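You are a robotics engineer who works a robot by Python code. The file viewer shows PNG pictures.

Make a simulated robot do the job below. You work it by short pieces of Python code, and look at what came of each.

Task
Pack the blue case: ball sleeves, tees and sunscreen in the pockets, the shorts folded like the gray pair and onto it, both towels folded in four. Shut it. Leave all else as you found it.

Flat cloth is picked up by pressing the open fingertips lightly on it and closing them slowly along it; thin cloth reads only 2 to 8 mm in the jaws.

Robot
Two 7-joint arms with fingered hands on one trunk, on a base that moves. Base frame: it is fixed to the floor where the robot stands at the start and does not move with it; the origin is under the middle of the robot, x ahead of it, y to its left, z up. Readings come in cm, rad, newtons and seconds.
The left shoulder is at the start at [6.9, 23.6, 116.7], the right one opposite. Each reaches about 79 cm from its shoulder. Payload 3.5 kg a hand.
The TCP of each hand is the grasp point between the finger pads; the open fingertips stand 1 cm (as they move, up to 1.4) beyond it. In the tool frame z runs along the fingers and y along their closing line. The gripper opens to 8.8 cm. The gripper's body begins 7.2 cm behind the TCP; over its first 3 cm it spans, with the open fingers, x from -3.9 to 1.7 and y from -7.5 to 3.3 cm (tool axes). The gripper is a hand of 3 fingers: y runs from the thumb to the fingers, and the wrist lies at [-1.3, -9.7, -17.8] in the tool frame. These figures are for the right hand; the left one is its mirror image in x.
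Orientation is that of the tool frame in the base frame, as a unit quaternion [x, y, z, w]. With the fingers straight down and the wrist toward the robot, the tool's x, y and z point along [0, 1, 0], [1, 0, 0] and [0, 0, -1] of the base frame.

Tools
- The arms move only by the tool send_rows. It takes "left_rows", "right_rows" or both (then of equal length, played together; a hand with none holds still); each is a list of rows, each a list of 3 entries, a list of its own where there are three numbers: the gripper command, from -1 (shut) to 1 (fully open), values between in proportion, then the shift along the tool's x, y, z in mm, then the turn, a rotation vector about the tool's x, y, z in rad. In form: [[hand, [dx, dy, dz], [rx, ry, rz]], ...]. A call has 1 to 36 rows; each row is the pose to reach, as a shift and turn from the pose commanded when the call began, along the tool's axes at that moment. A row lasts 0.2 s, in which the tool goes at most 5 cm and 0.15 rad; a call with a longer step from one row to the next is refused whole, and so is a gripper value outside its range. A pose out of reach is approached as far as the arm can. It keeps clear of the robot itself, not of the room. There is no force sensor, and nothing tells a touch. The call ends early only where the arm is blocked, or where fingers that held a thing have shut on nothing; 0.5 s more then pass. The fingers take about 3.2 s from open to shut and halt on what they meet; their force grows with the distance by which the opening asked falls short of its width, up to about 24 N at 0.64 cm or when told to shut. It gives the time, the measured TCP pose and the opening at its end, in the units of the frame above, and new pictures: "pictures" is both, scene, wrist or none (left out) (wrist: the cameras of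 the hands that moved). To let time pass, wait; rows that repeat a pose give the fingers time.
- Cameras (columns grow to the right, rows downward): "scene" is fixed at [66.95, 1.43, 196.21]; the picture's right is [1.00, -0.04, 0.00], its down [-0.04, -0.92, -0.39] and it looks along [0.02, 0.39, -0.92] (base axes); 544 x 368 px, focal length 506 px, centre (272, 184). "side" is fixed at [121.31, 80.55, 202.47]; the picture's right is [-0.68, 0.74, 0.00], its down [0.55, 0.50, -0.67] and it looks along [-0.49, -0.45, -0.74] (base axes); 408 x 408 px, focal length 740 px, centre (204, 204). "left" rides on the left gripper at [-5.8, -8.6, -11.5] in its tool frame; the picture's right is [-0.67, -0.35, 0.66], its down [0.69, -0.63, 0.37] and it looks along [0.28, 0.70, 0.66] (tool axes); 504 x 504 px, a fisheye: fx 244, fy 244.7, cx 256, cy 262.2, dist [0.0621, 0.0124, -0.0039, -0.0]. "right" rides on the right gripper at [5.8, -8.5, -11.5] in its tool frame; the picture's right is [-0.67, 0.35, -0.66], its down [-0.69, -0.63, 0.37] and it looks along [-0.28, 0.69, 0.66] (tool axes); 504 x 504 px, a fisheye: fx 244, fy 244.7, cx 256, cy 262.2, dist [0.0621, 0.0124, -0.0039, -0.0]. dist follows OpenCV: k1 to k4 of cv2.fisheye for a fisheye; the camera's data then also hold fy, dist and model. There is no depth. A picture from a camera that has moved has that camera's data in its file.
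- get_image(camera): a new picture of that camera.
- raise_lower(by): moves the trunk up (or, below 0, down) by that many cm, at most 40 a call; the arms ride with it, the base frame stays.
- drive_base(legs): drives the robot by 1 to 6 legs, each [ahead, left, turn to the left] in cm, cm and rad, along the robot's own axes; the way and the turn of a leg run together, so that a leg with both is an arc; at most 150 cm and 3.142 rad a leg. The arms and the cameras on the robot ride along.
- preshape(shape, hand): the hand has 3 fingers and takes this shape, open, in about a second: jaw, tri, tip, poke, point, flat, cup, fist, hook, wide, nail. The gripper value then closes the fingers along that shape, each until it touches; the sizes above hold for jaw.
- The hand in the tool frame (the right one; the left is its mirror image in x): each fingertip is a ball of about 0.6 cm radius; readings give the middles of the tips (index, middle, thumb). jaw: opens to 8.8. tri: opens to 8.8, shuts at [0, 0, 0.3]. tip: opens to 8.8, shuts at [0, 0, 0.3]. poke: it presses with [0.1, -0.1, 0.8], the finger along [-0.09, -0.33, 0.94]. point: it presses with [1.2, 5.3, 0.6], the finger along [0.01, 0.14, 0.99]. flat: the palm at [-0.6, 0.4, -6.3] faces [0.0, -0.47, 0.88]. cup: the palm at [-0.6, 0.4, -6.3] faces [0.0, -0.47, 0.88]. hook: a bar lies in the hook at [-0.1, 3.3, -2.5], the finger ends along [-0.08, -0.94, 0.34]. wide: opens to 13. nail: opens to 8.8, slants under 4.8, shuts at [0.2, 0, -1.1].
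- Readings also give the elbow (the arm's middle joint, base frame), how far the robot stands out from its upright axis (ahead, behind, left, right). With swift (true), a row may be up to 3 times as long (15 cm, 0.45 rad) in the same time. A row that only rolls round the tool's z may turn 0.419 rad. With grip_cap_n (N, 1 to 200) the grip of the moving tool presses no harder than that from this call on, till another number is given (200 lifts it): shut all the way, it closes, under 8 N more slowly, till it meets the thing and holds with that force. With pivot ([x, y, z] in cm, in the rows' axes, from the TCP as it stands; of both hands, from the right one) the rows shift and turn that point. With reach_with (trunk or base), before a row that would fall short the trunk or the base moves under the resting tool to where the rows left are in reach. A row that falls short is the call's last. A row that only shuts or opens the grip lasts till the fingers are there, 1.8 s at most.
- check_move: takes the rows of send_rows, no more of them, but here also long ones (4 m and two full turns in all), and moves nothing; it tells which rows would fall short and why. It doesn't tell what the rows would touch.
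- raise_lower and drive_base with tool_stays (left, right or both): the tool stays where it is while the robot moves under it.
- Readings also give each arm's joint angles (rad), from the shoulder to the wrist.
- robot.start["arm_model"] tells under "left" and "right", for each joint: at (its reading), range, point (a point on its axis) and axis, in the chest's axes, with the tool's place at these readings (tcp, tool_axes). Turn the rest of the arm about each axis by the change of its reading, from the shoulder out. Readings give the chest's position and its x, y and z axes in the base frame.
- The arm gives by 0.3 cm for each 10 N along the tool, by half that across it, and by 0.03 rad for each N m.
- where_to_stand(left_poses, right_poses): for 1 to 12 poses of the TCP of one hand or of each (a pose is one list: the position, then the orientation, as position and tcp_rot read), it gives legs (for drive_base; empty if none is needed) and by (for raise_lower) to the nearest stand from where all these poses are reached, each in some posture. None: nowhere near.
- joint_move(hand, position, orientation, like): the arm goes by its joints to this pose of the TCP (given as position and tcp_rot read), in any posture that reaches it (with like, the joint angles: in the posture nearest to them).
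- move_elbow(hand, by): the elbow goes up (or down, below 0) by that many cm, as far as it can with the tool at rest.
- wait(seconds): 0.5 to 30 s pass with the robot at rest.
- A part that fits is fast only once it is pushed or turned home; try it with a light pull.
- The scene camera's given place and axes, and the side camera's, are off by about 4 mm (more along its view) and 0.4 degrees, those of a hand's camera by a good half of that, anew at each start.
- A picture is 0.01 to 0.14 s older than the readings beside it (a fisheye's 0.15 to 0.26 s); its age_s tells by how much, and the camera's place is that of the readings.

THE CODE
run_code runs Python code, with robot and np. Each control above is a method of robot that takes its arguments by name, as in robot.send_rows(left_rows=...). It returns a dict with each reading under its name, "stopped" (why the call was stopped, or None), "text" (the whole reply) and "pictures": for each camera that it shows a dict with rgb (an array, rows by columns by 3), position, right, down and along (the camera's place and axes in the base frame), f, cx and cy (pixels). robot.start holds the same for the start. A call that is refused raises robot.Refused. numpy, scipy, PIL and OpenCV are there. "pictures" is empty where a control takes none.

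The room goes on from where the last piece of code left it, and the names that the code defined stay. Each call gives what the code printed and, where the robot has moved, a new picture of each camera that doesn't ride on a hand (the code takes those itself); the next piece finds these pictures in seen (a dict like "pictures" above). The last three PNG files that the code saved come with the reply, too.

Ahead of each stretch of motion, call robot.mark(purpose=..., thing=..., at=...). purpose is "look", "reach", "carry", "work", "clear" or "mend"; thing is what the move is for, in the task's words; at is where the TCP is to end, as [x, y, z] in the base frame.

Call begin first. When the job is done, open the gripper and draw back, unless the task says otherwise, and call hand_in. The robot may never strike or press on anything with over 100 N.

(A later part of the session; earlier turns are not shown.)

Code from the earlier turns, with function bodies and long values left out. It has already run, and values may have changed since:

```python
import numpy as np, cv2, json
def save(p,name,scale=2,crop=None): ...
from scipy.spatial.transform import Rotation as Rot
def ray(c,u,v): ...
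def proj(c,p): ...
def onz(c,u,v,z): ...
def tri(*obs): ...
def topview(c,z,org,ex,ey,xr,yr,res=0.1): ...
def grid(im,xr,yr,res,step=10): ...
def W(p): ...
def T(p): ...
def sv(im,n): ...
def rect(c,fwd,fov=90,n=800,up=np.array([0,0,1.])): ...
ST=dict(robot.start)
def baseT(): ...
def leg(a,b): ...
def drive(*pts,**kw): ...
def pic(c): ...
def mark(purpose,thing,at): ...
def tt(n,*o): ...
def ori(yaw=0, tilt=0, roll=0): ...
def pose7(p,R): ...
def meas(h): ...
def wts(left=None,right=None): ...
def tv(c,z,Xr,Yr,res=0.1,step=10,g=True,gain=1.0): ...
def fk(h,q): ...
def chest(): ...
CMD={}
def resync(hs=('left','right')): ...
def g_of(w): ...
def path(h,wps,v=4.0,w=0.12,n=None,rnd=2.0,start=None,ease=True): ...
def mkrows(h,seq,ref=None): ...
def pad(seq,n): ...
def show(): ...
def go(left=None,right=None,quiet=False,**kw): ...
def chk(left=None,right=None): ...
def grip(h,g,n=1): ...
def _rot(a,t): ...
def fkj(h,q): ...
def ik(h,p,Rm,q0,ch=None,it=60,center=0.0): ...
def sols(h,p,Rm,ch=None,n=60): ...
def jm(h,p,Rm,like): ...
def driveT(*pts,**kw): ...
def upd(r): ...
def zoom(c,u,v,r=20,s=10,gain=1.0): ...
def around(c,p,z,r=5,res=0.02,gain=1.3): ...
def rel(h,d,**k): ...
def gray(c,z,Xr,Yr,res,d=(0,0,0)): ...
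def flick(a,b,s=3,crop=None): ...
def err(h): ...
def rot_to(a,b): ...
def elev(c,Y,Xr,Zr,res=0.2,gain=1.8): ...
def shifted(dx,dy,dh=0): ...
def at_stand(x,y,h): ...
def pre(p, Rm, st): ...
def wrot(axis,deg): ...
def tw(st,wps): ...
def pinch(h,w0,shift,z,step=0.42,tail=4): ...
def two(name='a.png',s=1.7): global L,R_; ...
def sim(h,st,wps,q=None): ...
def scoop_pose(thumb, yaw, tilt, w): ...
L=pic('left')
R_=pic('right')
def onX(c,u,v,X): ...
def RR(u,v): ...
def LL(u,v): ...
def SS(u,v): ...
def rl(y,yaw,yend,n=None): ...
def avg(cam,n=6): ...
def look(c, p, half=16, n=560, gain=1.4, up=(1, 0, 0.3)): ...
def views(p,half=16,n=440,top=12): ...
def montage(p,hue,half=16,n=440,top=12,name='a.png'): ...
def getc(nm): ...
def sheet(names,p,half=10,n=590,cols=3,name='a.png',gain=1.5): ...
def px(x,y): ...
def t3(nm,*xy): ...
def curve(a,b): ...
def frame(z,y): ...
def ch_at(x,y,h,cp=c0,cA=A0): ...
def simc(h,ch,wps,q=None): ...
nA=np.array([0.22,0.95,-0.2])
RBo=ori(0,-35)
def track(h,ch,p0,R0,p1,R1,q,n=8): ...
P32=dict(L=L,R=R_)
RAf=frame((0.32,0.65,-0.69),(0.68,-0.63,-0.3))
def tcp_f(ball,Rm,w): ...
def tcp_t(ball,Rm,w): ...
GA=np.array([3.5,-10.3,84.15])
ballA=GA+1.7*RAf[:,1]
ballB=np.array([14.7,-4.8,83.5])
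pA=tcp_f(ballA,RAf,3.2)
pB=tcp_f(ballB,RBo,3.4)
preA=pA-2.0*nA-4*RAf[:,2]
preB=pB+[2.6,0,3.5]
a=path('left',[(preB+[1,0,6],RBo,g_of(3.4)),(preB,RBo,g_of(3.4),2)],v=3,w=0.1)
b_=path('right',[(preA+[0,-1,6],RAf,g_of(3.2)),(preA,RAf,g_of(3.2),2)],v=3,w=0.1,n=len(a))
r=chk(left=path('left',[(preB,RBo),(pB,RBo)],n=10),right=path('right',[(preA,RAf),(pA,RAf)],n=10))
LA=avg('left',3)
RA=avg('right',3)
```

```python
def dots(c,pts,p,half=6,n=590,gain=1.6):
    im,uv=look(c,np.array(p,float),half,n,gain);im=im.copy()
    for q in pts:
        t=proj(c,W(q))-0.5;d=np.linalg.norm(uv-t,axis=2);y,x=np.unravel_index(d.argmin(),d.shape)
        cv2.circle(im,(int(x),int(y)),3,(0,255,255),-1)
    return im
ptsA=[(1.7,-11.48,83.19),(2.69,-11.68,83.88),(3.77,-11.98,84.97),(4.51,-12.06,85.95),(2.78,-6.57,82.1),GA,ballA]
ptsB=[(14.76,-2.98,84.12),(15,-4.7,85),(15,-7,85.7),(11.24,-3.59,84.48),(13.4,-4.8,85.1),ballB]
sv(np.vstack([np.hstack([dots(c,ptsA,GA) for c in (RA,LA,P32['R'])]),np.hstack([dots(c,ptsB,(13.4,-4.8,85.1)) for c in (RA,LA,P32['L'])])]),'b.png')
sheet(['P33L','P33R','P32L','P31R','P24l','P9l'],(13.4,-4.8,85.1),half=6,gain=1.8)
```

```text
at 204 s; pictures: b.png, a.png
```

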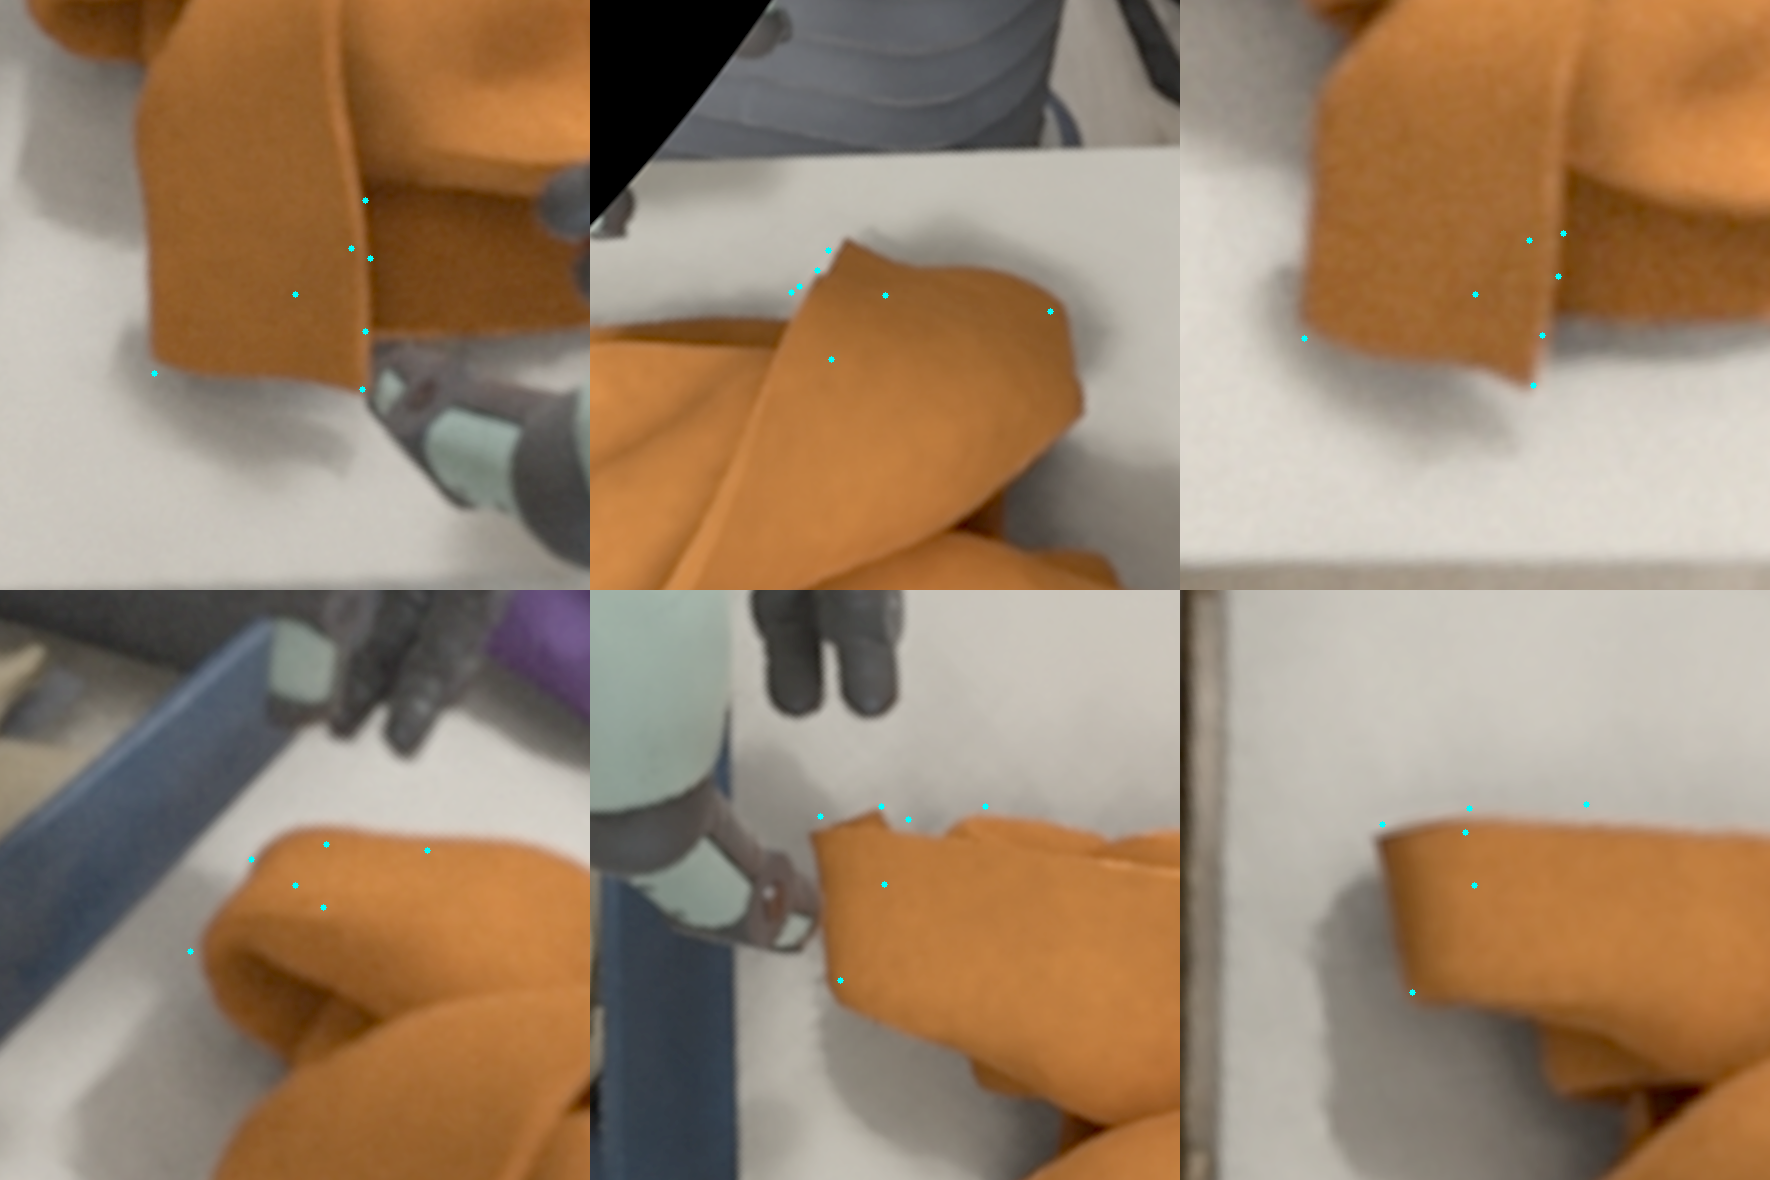

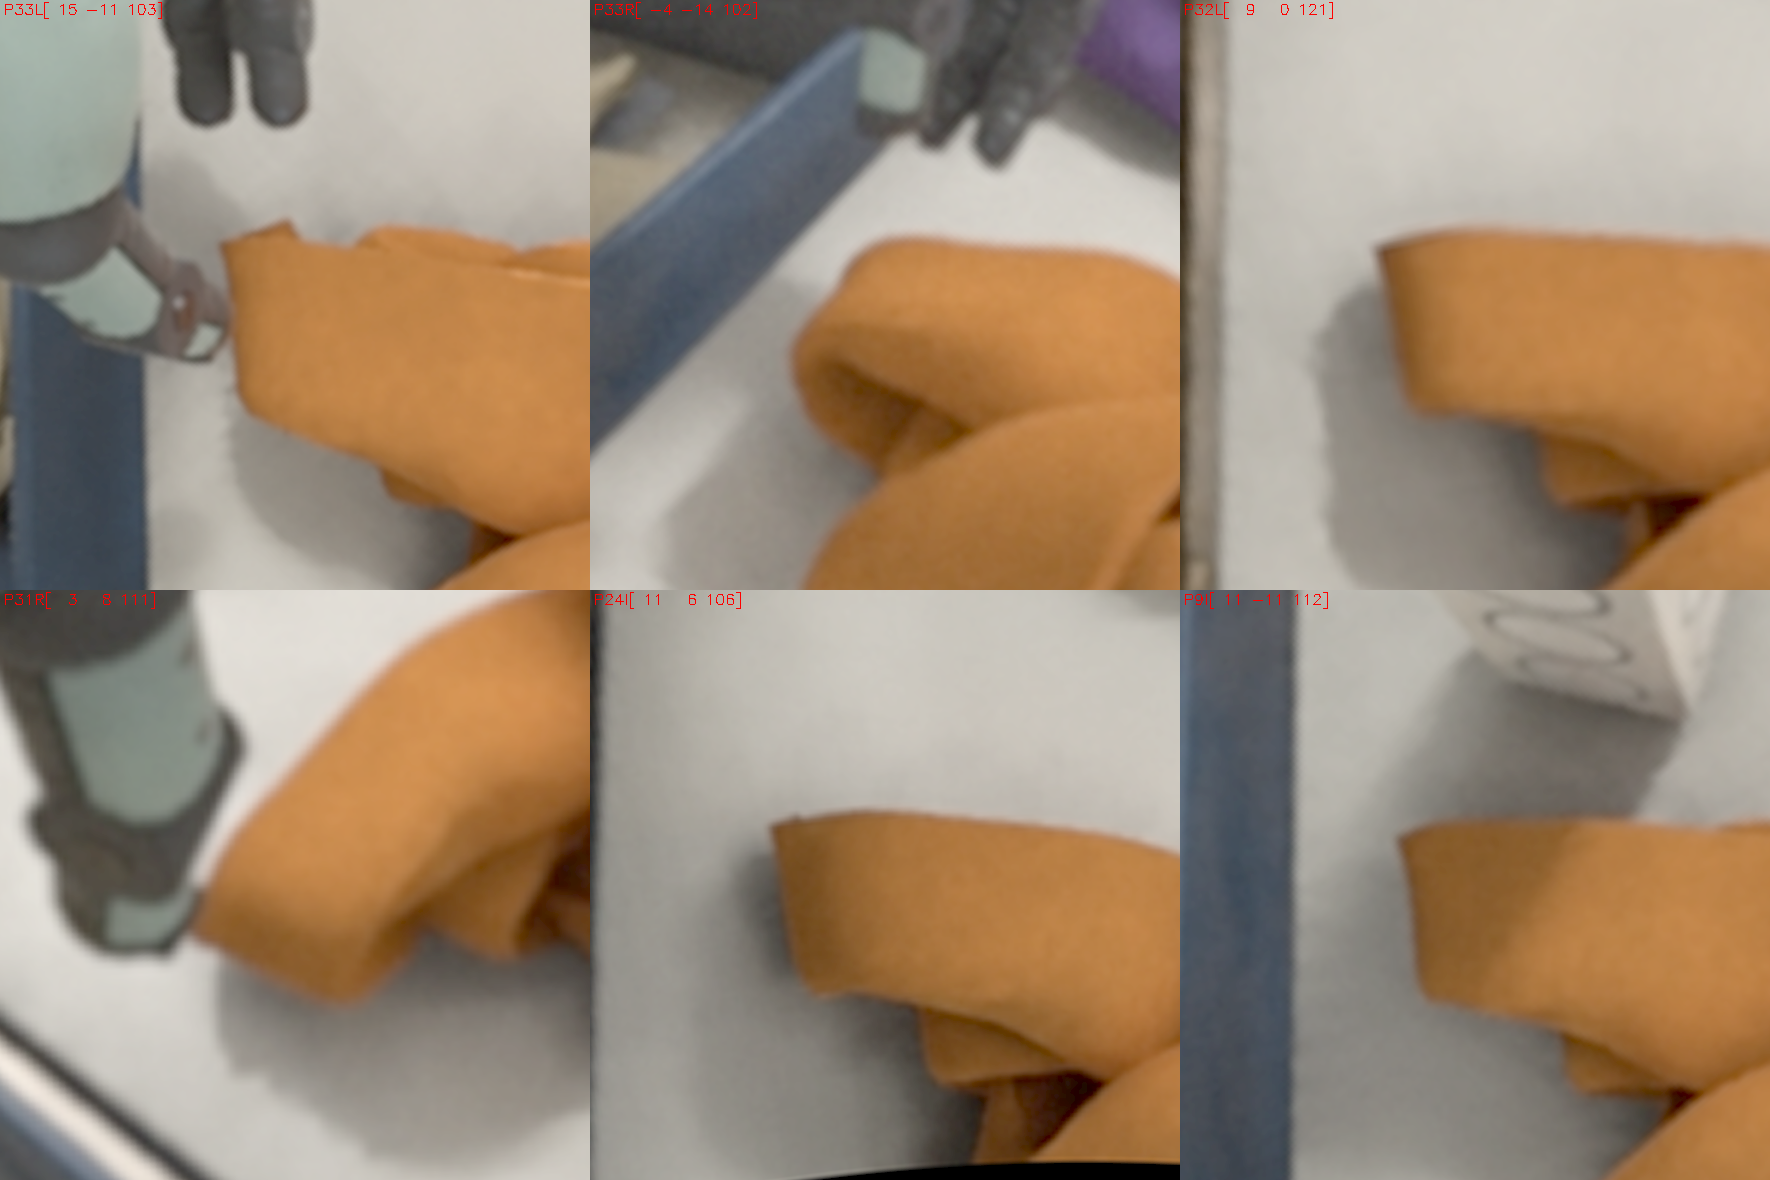

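```python
ballB=np.array([14.2,-4.7,83.9]);GB=np.array([13.1,-4.7,85.2])
pB=tcp_f(ballB,RBo,2.9);pB0=tcp_f(ballB+[1.9,0,0.1],RBo,3.3)
pA=tcp_f(ballA,RAf,3.0);pA0=tcp_f(ballA-2*nA,RAf,3.2)
mark('reach','orange towel',pB)
a=path('left',[(pB0,None,g_of(3.3),1.3),(pB,None,g_of(2.9),0.6)],v=1.2,rnd=0.4,n=8)
b_=path('right',[(pA0,None,g_of(3.2),1.3),(pA,None,g_of(3.0),0.6)],v=1.2,rnd=0.4,n=8)
go(left=a,right=b_)
two()
sheet([L,R_],(13.4,-4.8,85.1),half=6,gain=1.8,cols=2,name='b.png');sheet([R_,L],GA,half=6,gain=1.8,cols=2,name='c.png')
```

```text
left [12.72 -4.67 85.29] z-axis [-0.57  0.   -0.82] y-axis [ 0.82 -0.   -0.57] w 3.08 elbow [ -1.53  19.53 111.7 ] err [ 0.03  0.03 -0.03]
right [  3.22 -10.25  84.48] z-axis [ 0.32  0.65 -0.69] y-axis [ 0.69 -0.66 -0.3 ] w 3.08 elbow [-23.32 -40.76  92.7 ] err [ 0.09 -0.02  0.  ]
at 206 s; pictures: scene, side, a.png, b.png, c.png
```

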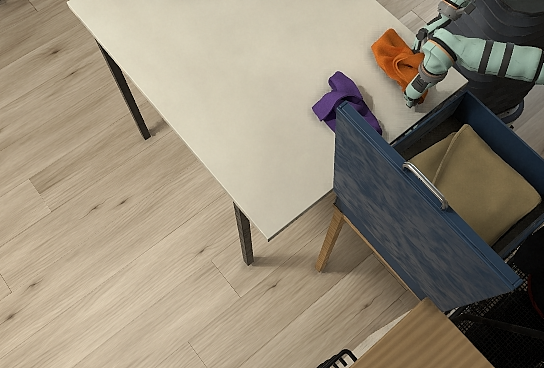

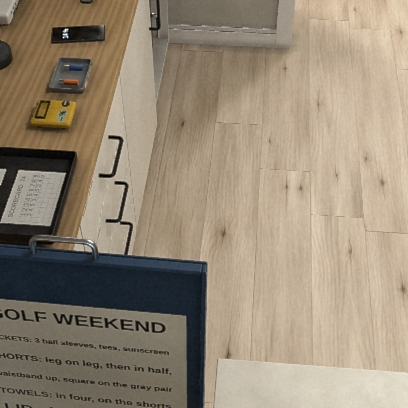

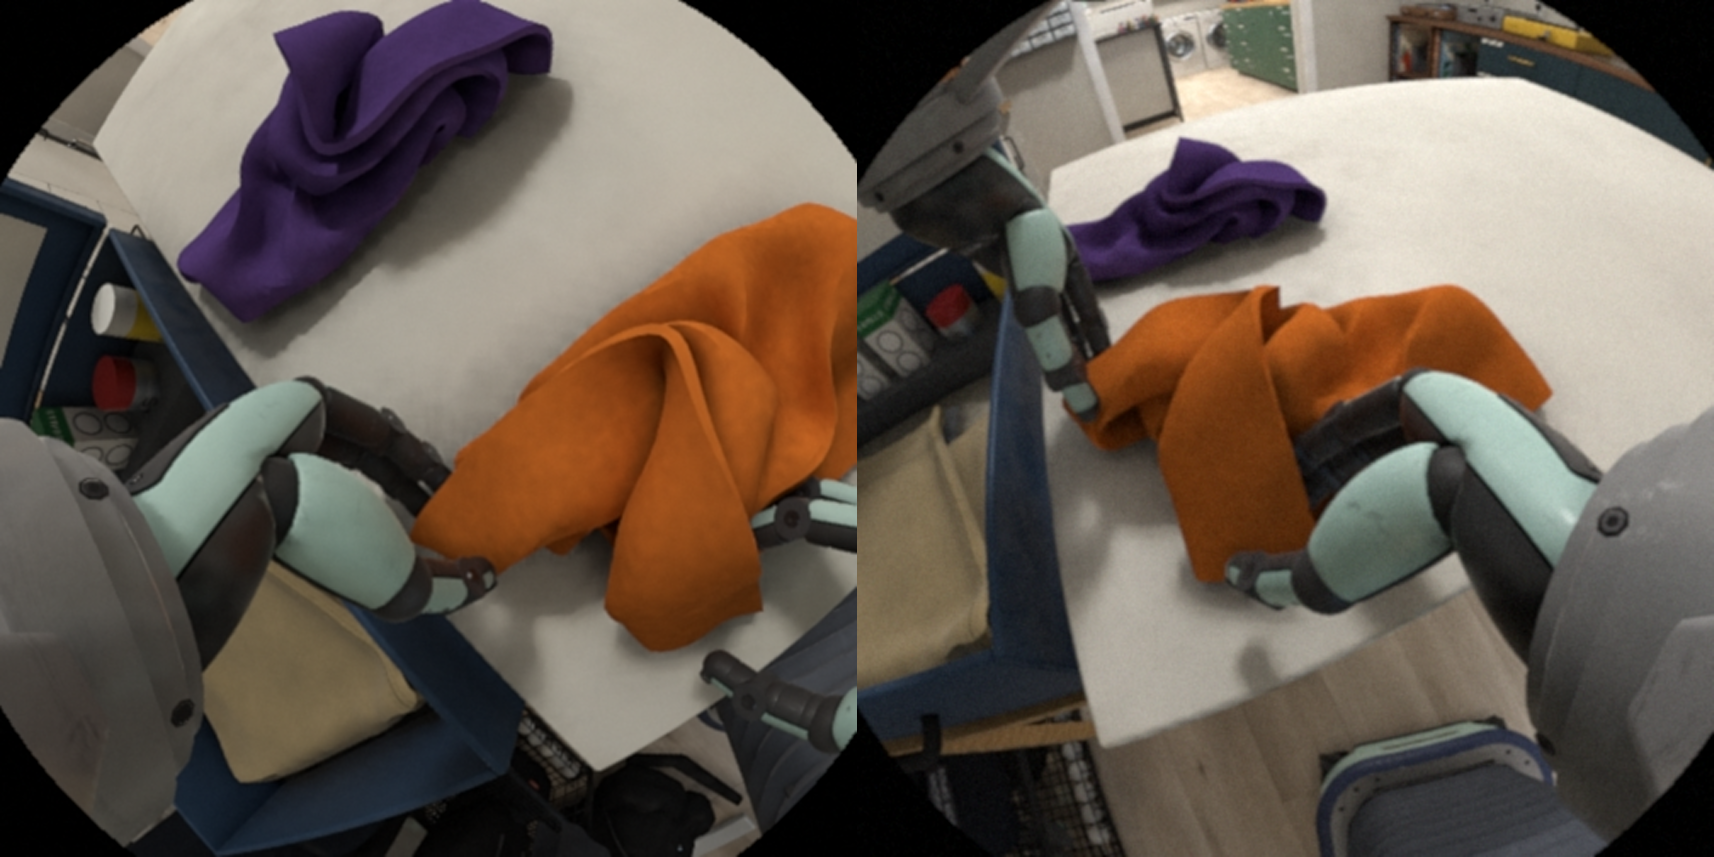

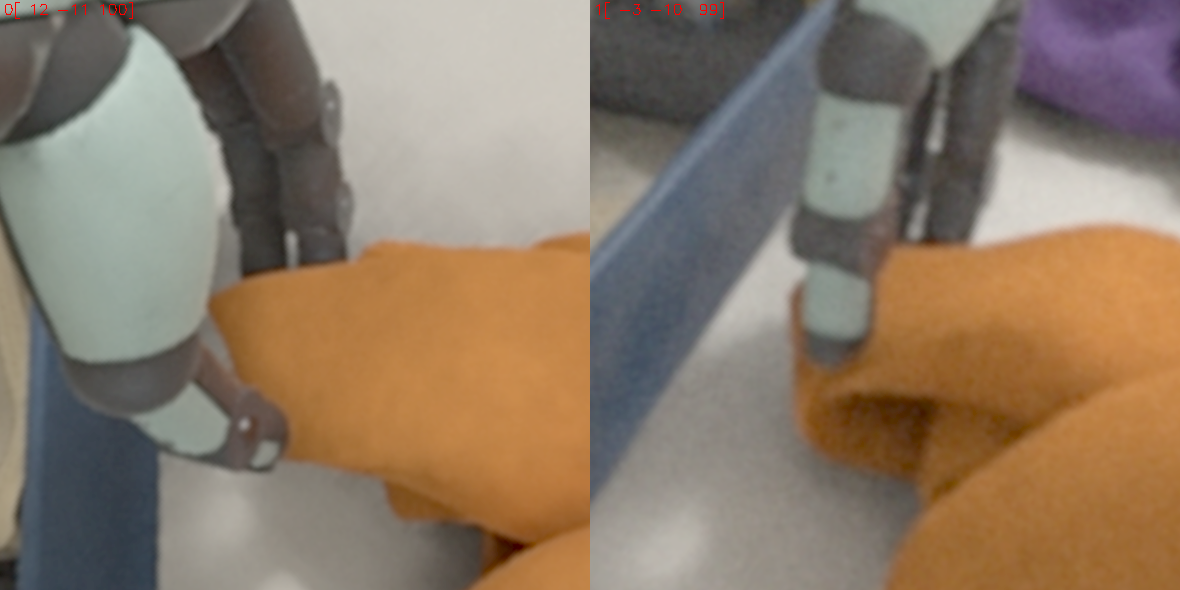

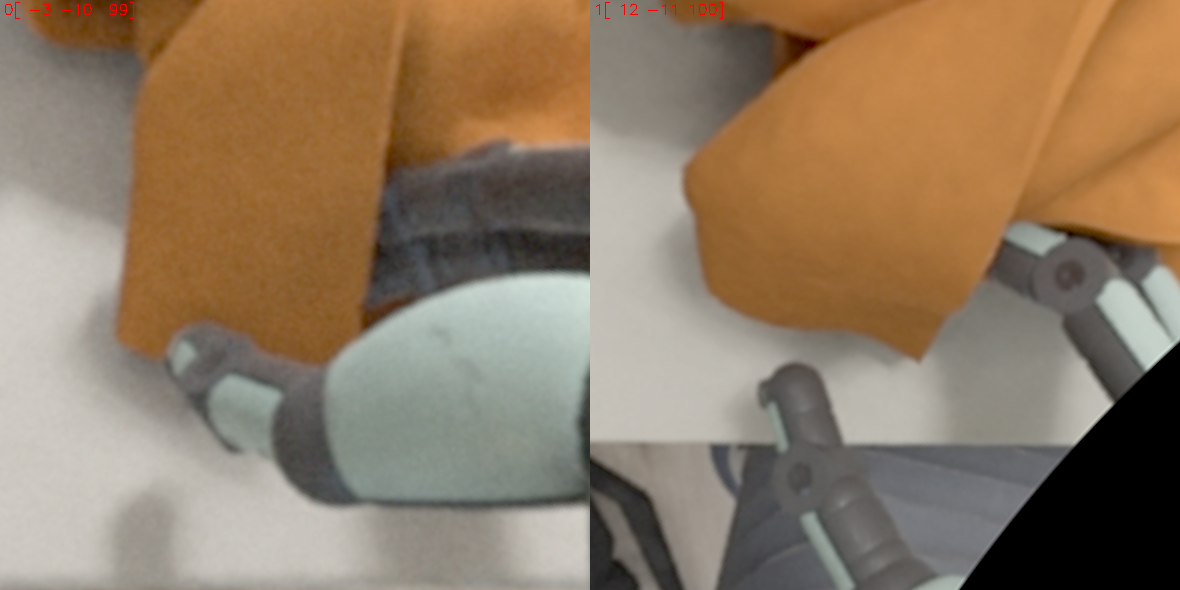

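```python
def closing(h,p1,w0,n=6,tail=3):
    p0,Rm=CMD[h];out=[]
    for k in range(1,n+1):
        t=k/n;w=w0*(1-t);out.append((g_of(w) if w>1.25 else -1,p0+(np.array(p1)-p0)*min(1,t*1.1),Rm))
    return out+[(-1,np.array(p1,float),Rm)]*tail
GB=np.array([12.6,-4.7,85.2])
go(left=closing('left',GB-0.3*RBo[:,2],3.0,n=6,tail=2),right=closing('right',GA+0.3*nA-0.3*RAf[:,2],3.0,n=6,tail=2))
two()
sheet([L,R_],(13.4,-4.8,85.1),half=6,gain=1.8,cols=2,name='b.png');sheet([R_,L],GA,half=6,gain=1.8,cols=2,name='c.png')
```

```text
left [12.83 -4.67 85.41] z-axis [-0.57  0.   -0.82] y-axis [ 0.82 -0.   -0.57] w 0.22 elbow [ -1.53  19.53 111.8 ] err [ 0.06  0.03 -0.04]
right [  3.56 -10.2   84.32] z-axis [ 0.32  0.65 -0.69] y-axis [ 0.69 -0.66 -0.3 ] w 0.55 elbow [-23.12 -40.67  92.8 ] err [0.09 0.01 0.02]
at 209 s; pictures: scene, side, a.png, b.png, c.png
```

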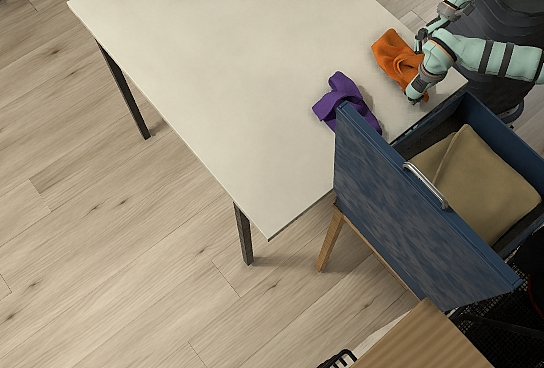

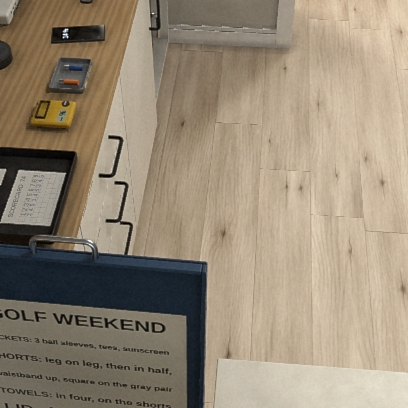

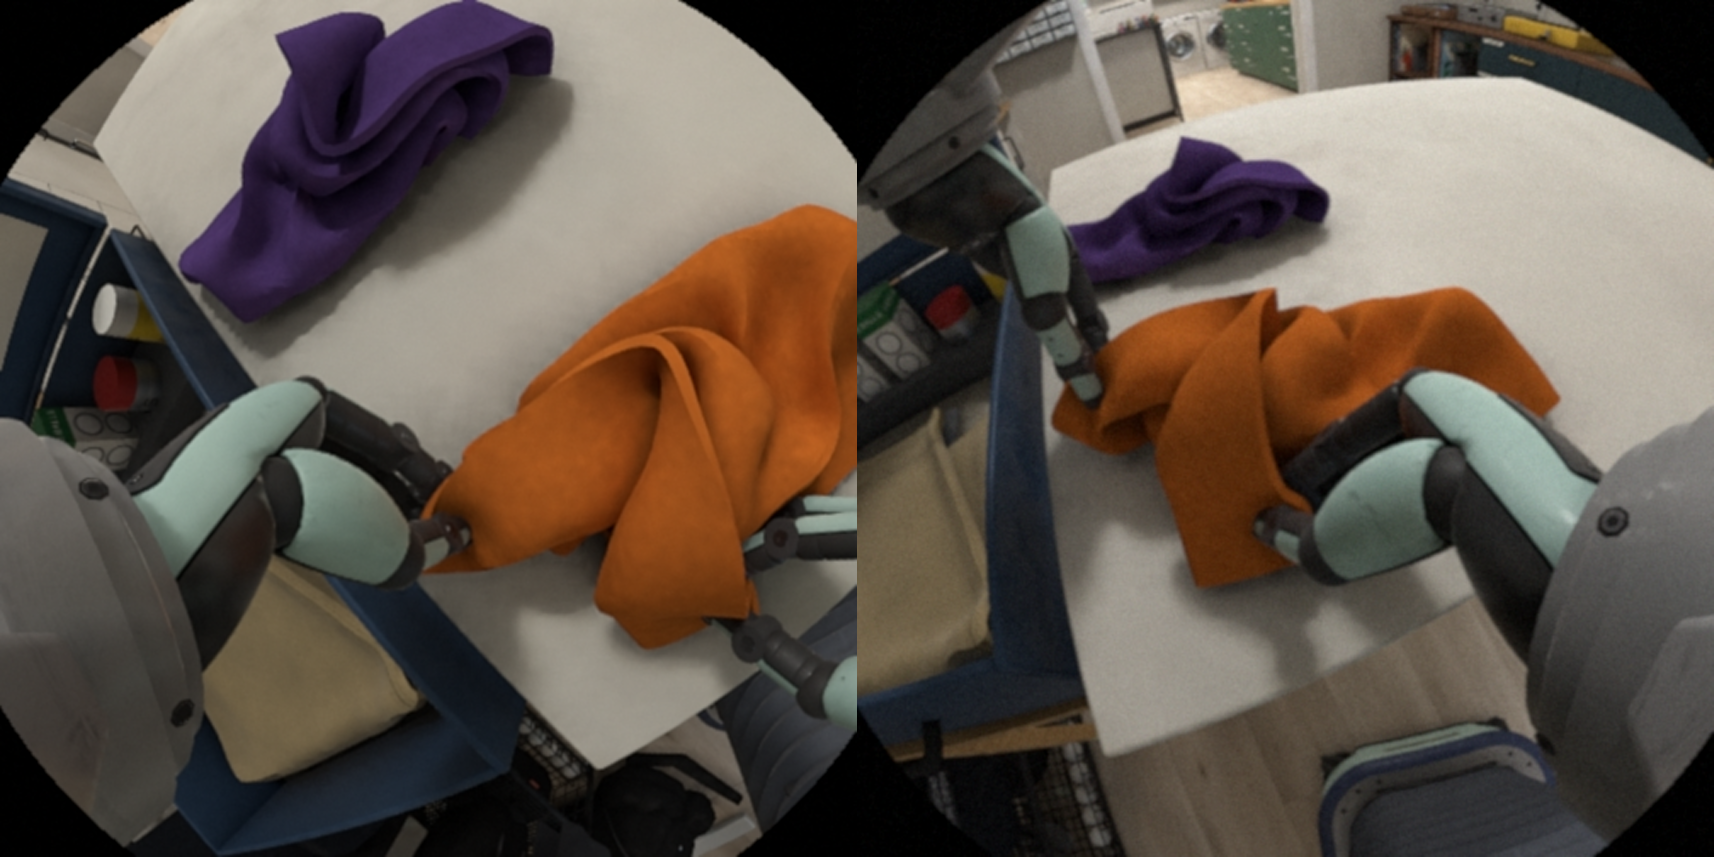

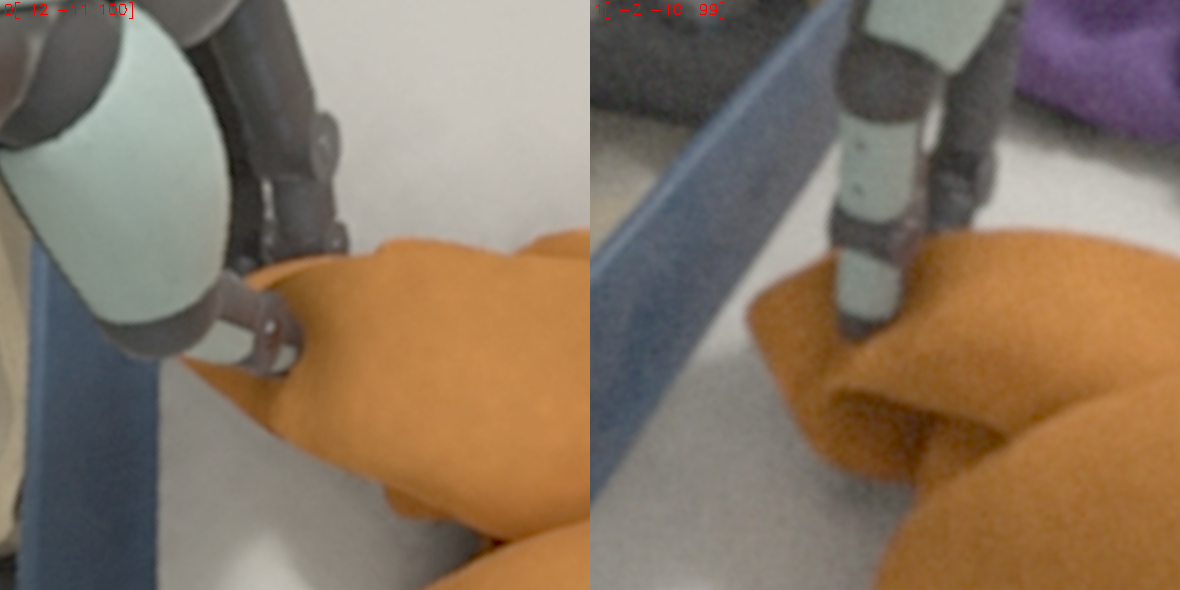

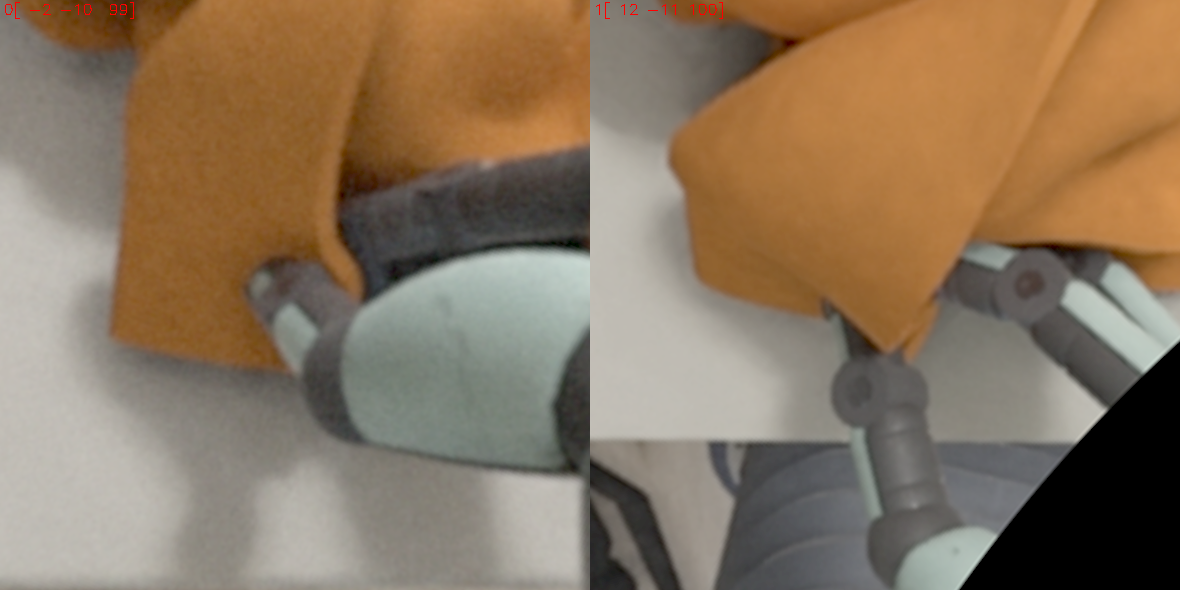

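```python
mark('work','orange towel',(15,-9,118))
a=path('left',[((14.2,-4.8,94),ori(-3,-25)),((15,-7,106),ori(-12,-5)),((15,-9,118),ori(-15,10))],v=2.6,w=0.09,rnd=3)
b_=path('right',[((4.2,-14.5,93.5),frame((0.25,0.5,-0.83),(0.8,-0.55,-0.1))),((7.5,-23.5,106),ori(-20,5)),((9.5,-29.3,118),ori(-15,10))],v=2.6,w=0.09,rnd=3,n=len(a))
print([round(float(np.linalg.norm(x[1]-y[1])),1) for x,y in zip(a,b_)])
r=chk(left=a,right=b_)
if 'every row' in r['text']:
    go(left=a,right=b_);two()
```

```text
[11.3, 12.3, 13.2, 14.1, 14.8, 15.4, 16.1, 16.9, 17.6, 18.4, 19.1, 19.9, 20.7, 21.0]
every row is in reach
left fingertips at the last pose, as now bent (base frame): [[104.2, 75.0, 117.7], [104.7, 73.7, 117.8], [105.1, 74.9, 117.9]]
right fingertips at the last pose, as now bent (base frame): [[96.4, 93.7, 117.9], [96.0, 95.0, 117.9], [97.2, 94.3, 117.9]]
left [ 15.02  -9.03 117.96] z-axis [ 0.17 -0.05 -0.98] y-axis [ 0.95 -0.26  0.17] w 0.22 elbow [ -3.76  22.22 125.6 ] err [ 0.02 -0.03 -0.04]
right [  9.53 -29.43 117.91] z-axis [ 0.17 -0.04 -0.98] y-axis [ 0.95 -0.26  0.17] w 0.44 elbow [-13.97 -49.12 118.4 ] err [ 0.03 -0.13 -0.09]
at 214 s; pictures: scene, side, a.png
```

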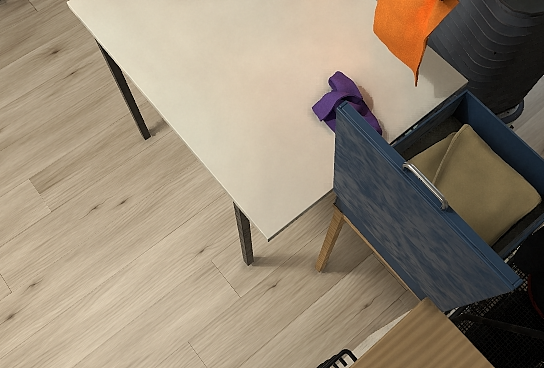

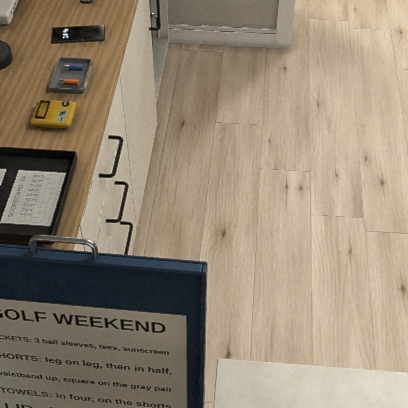

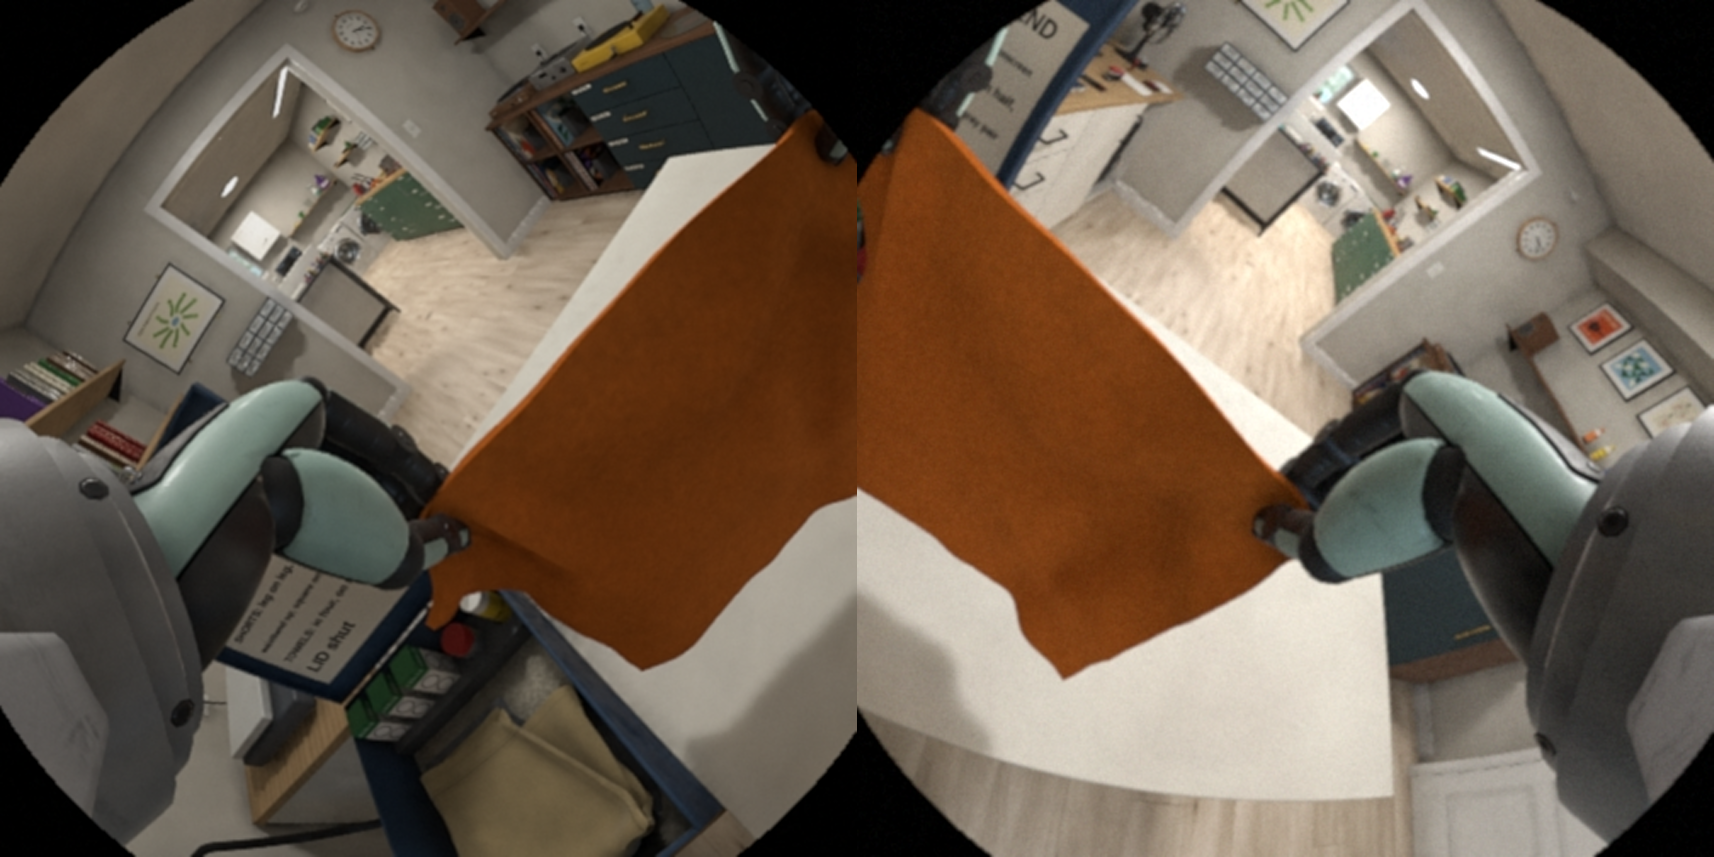

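```python
LA=avg('left',2);RA=avg('right',2);SA=avg('scene',3);P34=dict(L=LA,R=RA,S=SA)
sv(np.hstack([zoom(SA,415,45,55,8,1.3),cv2.resize(zoom(LA,300,320,90,5,1.8),(880,880))]),'a.png')
L,R_,s=LA,RA,SA
tt('bottom left',LL(643,668),(s,416.5,87))
tt('bottom right',RR(1065,680),(s,374,32))
tt('bottom wave',RR(1012,595),LL(815,512))
```

```text
bottom left [15.89 -5.3  88.49] [0.48, 0.48]
bottom right [  6.86 -31.51  80.68] [2.71, 2.71]
bottom wave [ 11.9  -25.27  86.78] [0.31, 0.31]
at 216 s; pictures: a.png
```

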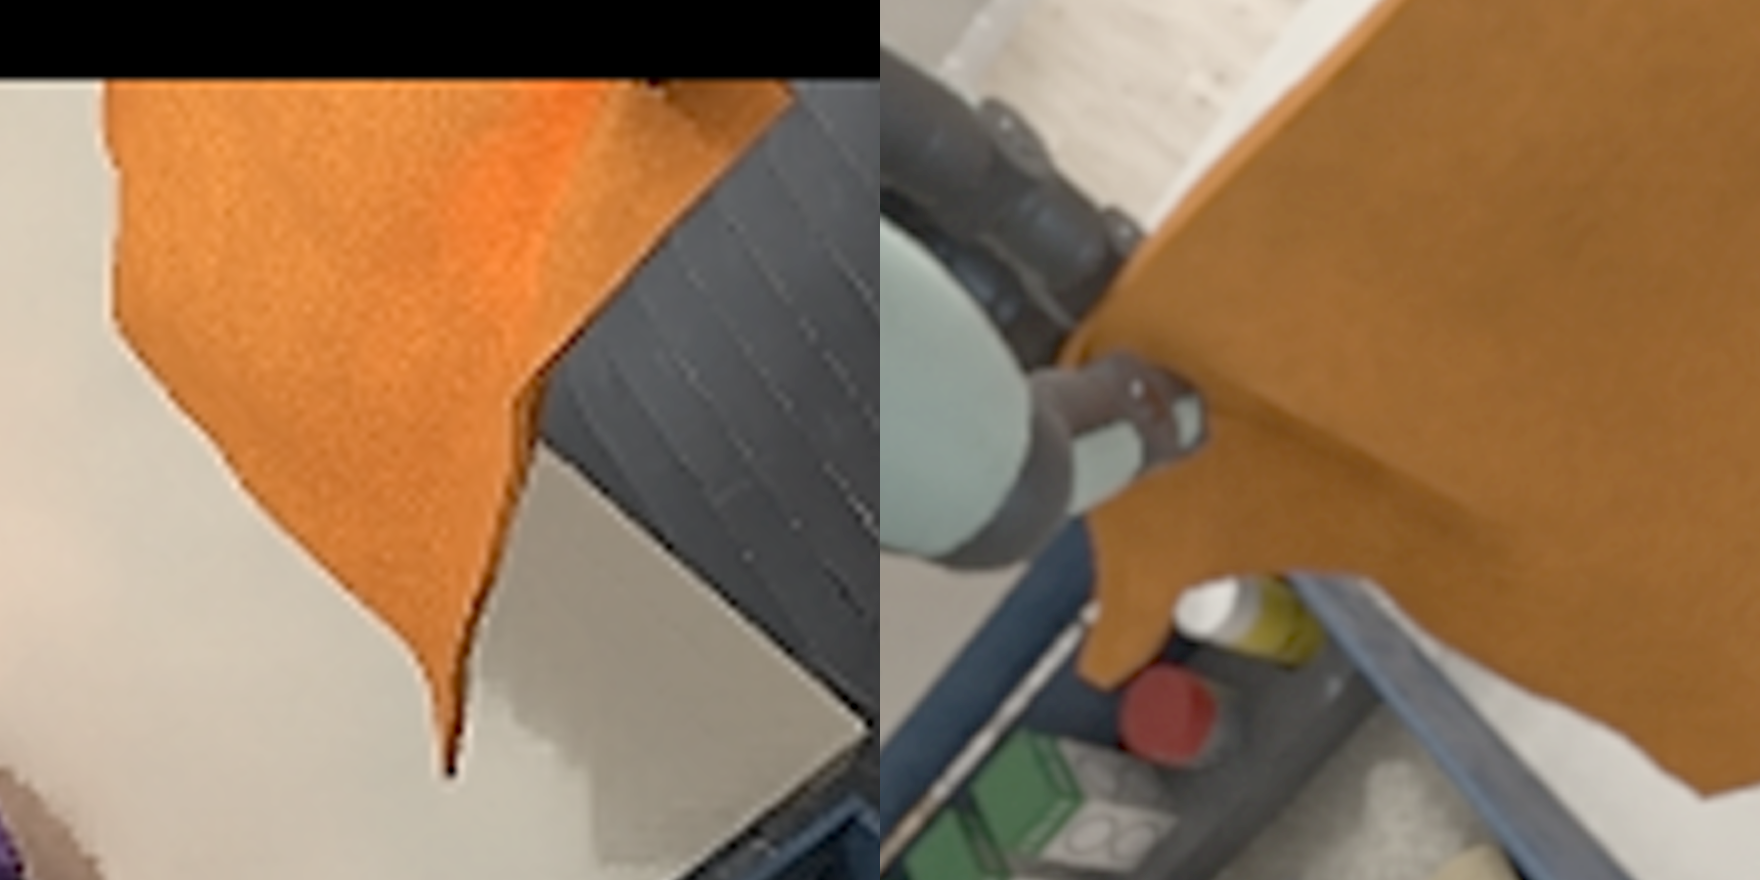

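```python
def Z1(x,y): return (SA,415-55+x/8,45-55+y/8)
def Z2(x,y): return (LA,300-90+(x-880)*180/880,320-90+y*180/880)
tt('top left corner',Z1(795,98),Z2(1078,672))
tt('top left corner b',Z1(795,98),Z2(1105,688))
tt('bottom left',Z1(450,775),Z2(1705,797))
for z in (86,87,88,89): print(z,T(onz(*RR(1065,680),z)),T(onz(*Z1(113,320),z)))
print(meas('left')[0],meas('right')[0])
# top edge sag: points on the top edge in both hand cameras
def curve2(A,Bp,f):
    Bp=np.array(Bp,float);t=np.linspace(0,len(Bp)-1,120)
    Bs=[f(np.interp(x,range(len(Bp)),Bp[:,0]),np.interp(x,range(len(Bp)),Bp[:,1])) for x in t]
    for o in A:
        rs=[tri(o,q) for q in Bs];i=int(np.argmin([r[1][0] for r in rs]));print(T(rs[i][0]),rs[i][1])
sv(np.hstack([tv(LA,88,(0,25),(-40,0),0.05,5,gain=1.5),tv(RA,88,(0,25),(-40,0),0.05,5,gain=1.5)]),'a.png')
```

```text
top left corner [ 14.1   -5.55 116.77] [0.4, 0.4]
top left corner b [ 13.82  -5.65 116.48] [0.42, 0.42]
bottom left [15.86 -5.36 88.42] [0.51, 0.51]
86 [  6.81 -32.77  86.  ] [ 10.15 -26.54  86.  ]
87 [  6.67 -32.49  87.  ] [ 10.87 -26.06  87.  ]
88 [  6.53 -32.21  88.  ] [ 11.59 -25.58  88.  ]
89 [  6.4  -31.93  89.  ] [ 12.32 -25.1   89.  ]
[ 15.02  -9.03 117.96] [  9.53 -29.43 117.91]
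at 216 s; pictures: a.png
```

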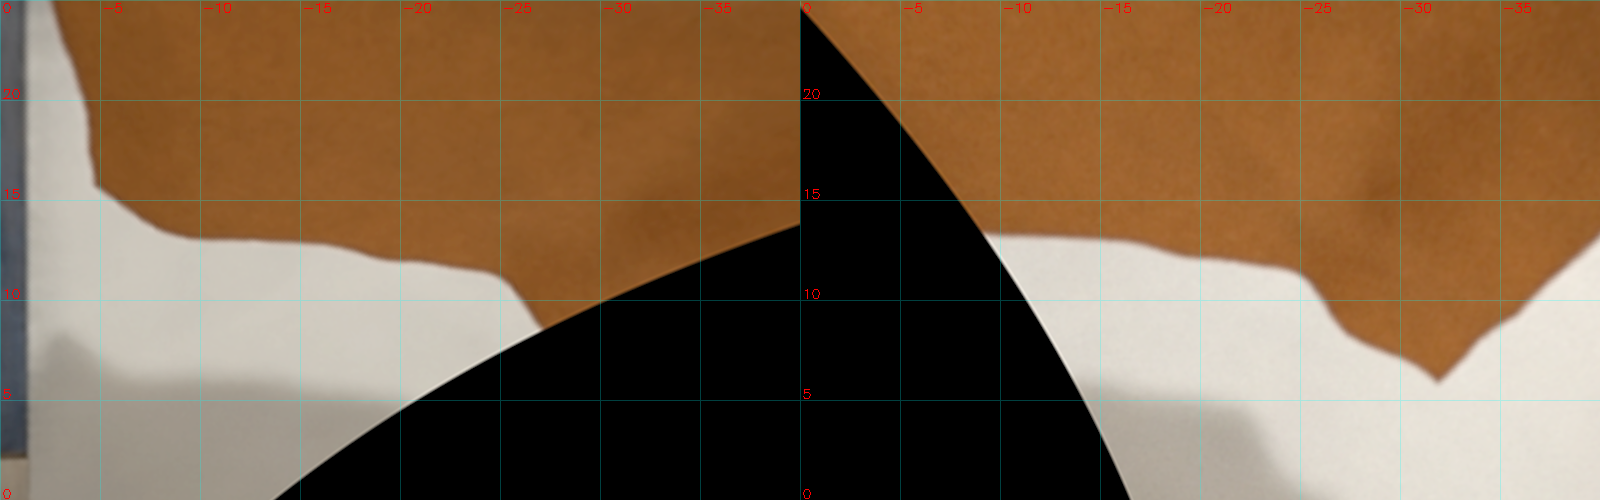

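```python
def foldpath(X0,yl,yr,prof,v=1.9,w=0.09):
    wl=[((X0+x,yl,81.8+z),ori(0,t)) for x,z,t in prof];wr=[((X0+x,yr,81.8+z),ori(0,t)) for x,z,t in prof]
    a=path('left',wl,v=v,w=w,rnd=1.5);b=path('right',wr,v=v,w=w,rnd=1.5)
    return wl,wr
def both(wl,wr,v=2.0,w=0.09,rnd=1.5):
    # same timing for both hands: each leg lasts as long as the slower hand needs
    st={h:(CMD[h][0],CMD[h][1]) for h in('left','right')};o={'left':[],'right':[]}
    for x,y in zip(wl,wr):
        vv=x[3] if len(x)>3 else v;d={}
        for h,q in(('left',x),('right',y)):
            R2=q[1] if len(q)>1 and q[1] is not None else st[h][1]
            d[h]=(np.linalg.norm(np.array(q[0],float)-st[h][0]),Rot.from_matrix(st[h][1].T@R2).magnitude(),R2)
        dt=max(max(d[h][0]/vv,d[h][1]/w) for h in d)
        for h,q in(('left',x),('right',y)):
            o[h].append((q[0],d[h][2],q[2] if len(q)>2 else None,max(d[h][0],1e-6)/max(dt,0.05)));st[h]=(np.array(q[0],float),d[h][2])
    a=path('left',o['left'],v=v,w=10,rnd=rnd);b=path('right',o['right'],v=v,w=10,rnd=rnd,n=len(a))
    return a,b
X0=4.5;yl,yr=-9.5,-32.3
prof1=[(-2.5,31.5,8),(-2,29.3,6),(3,27.6,4),(9,23,4),(14,18,6),(17,14.5,10)]
prof2=[(15.5,13,18),(11.5,11,28),(6.5,7.5,37),(3.2,4.3,40)]
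wl,wr=foldpath(X0,yl,yr,prof1+prof2)
a,b_=both(wl,wr);print(len(a));chk(left=a,right=b_)
ch=chest();simc('left',ch,wl);simc('right',ch,wr)
```

```text
31
every row is in reach
left fingertips at the last pose, as now bent (base frame): [[109.6, 79.6, 86.2], [110.5, 78.5, 86.3], [110.6, 79.6, 85.9]]
right fingertips at the last pose, as now bent (base frame): [[96.2, 97.0, 86.3], [95.6, 98.1, 86.2], [96.8, 97.7, 86.0]]
l [  2.   -9.5 113.3] [ 2.06  1.22 -1.37  2.37  2.02 -2.04  2.53] 0.0 elbow [ -5.16  20.   131.75] wrist [-10.06  -8.23 129.56]
l [  2.5  -9.5 111.1] [ 2.05  1.22 -1.44  2.37  1.94 -1.95  2.49] 0.0 elbow [ -4.98  19.99 131.44] wrist [ -8.98  -8.23 127.77]
l [  7.5  -9.5 109.4] [ 1.93  1.22 -1.44  2.22  1.81 -1.85  2.29] 0.0 elbow [ -3.97  20.38 129.02] wrist [ -3.4   -8.23 126.46]
l [ 13.5  -9.5 104.8] [ 1.75  1.17 -1.43  2.04  1.59 -1.71  2.12] 0.0 elbow [ -2.28  19.91 124.98] wrist [  2.6   -8.23 121.86]
l [18.5 -9.5 99.8] [ 1.6   1.09 -1.42  1.88  1.37 -1.57  2.02] 0.0 elbow [ -1.05  18.97 121.  ] wrist [  7.01  -8.23 116.47]
l [21.5 -9.5 96.3] [ 1.51  1.03 -1.42  1.78  1.17 -1.49  2.  ] 0.0 elbow [ -0.53  18.27 118.04] wrist [  8.88  -8.23 112.13]
l [20.  -9.5 94.8] [ 1.42  1.03 -1.42  1.9   0.96 -1.6   2.18] 0.0 elbow [ -0.77  18.93 115.87] wrist [  5.3   -8.23 108.72]
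l [16.  -9.5 92.8] [ 1.24  0.99 -1.39  2.07  0.74 -1.87  2.4 ] 0.0 elbow [ -1.57  19.58 111.15] wrist [ -0.89  -8.23 103.95]
l [11.  -9.5 89.3] [ 0.95  0.87 -1.32  2.15  0.44 -2.12  2.47] 0.0 elbow [ -4.64  19.89 102.89] wrist [-7.43 -8.23 97.67]
l [ 7.7 -9.5 86.1] [ 0.73  0.77 -1.27  2.13  0.17 -2.12  2.4 ] 0.0 elbow [-8.55 20.12 97.39] wrist [-11.14  -8.23  93.49]
r [  2.  -32.3 113.3] [ 1.42  0.79 -0.64  2.1   1.77 -2.21  1.83] 0.0 elbow [-18.64 -56.88 115.11] wrist [-10.06 -33.57 129.56]
r [  2.5 -32.3 111.1] [ 1.42  0.82 -0.72  2.08  1.72 -2.11  1.79] 0.0 elbow [-19.08 -57.4  115.3 ] wrist [ -8.99 -33.57 127.77]
r [  7.5 -32.3 109.4] [ 1.42  0.73 -0.75  1.86  1.6  -2.    1.6 ] 0.0 elbow [-17.52 -55.36 114.15] wrist [ -3.4  -33.57 126.46]
r [ 13.5 -32.3 104.8] [ 1.36  0.59 -0.76  1.61  1.37 -1.82  1.36] 0.0 elbow [-16.11 -52.39 110.85] wrist [  2.6  -33.57 121.86]
r [ 18.5 -32.3  99.8] [ 1.31  0.48 -0.78  1.38  1.14 -1.57  1.17] 0.0 elbow [-15.36 -49.7  108.41] wrist [  7.01 -33.57 116.47]
r [ 21.5 -32.3  96.3] [ 1.28  0.42 -0.81  1.25  0.97 -1.35  1.07] 0.0 elbow [-15.25 -48.26 106.88] wrist [  8.88 -33.57 112.13]
r [ 20.  -32.3  94.8] [ 1.16  0.47 -0.84  1.44  0.76 -1.26  1.18] 0.0 elbow [-17.51 -50.41 104.04] wrist [  5.3  -33.57 108.72]
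r [ 16.  -32.3  92.8] [ 0.97  0.54 -0.86  1.7   0.44 -1.21  1.34] 0.0 elbow [-21.77 -52.88  99.86] wrist [ -0.9  -33.57 103.95]
r [ 11.  -32.3  89.3] [ 0.74  0.58 -0.9   1.86  0.04 -1.12  1.47] 0.0 elbow [-27.55 -53.94  95.27] wrist [ -7.43 -33.57  97.67]
r [  7.7 -32.3  86.1] [ 0.6   0.58 -0.92  1.9  -0.2  -1.06  1.55] 0.0 elbow [-31.4  -53.94  92.95] wrist [-11.15 -33.57  93.5 ]
at 216 s; pictures: scene, side
```

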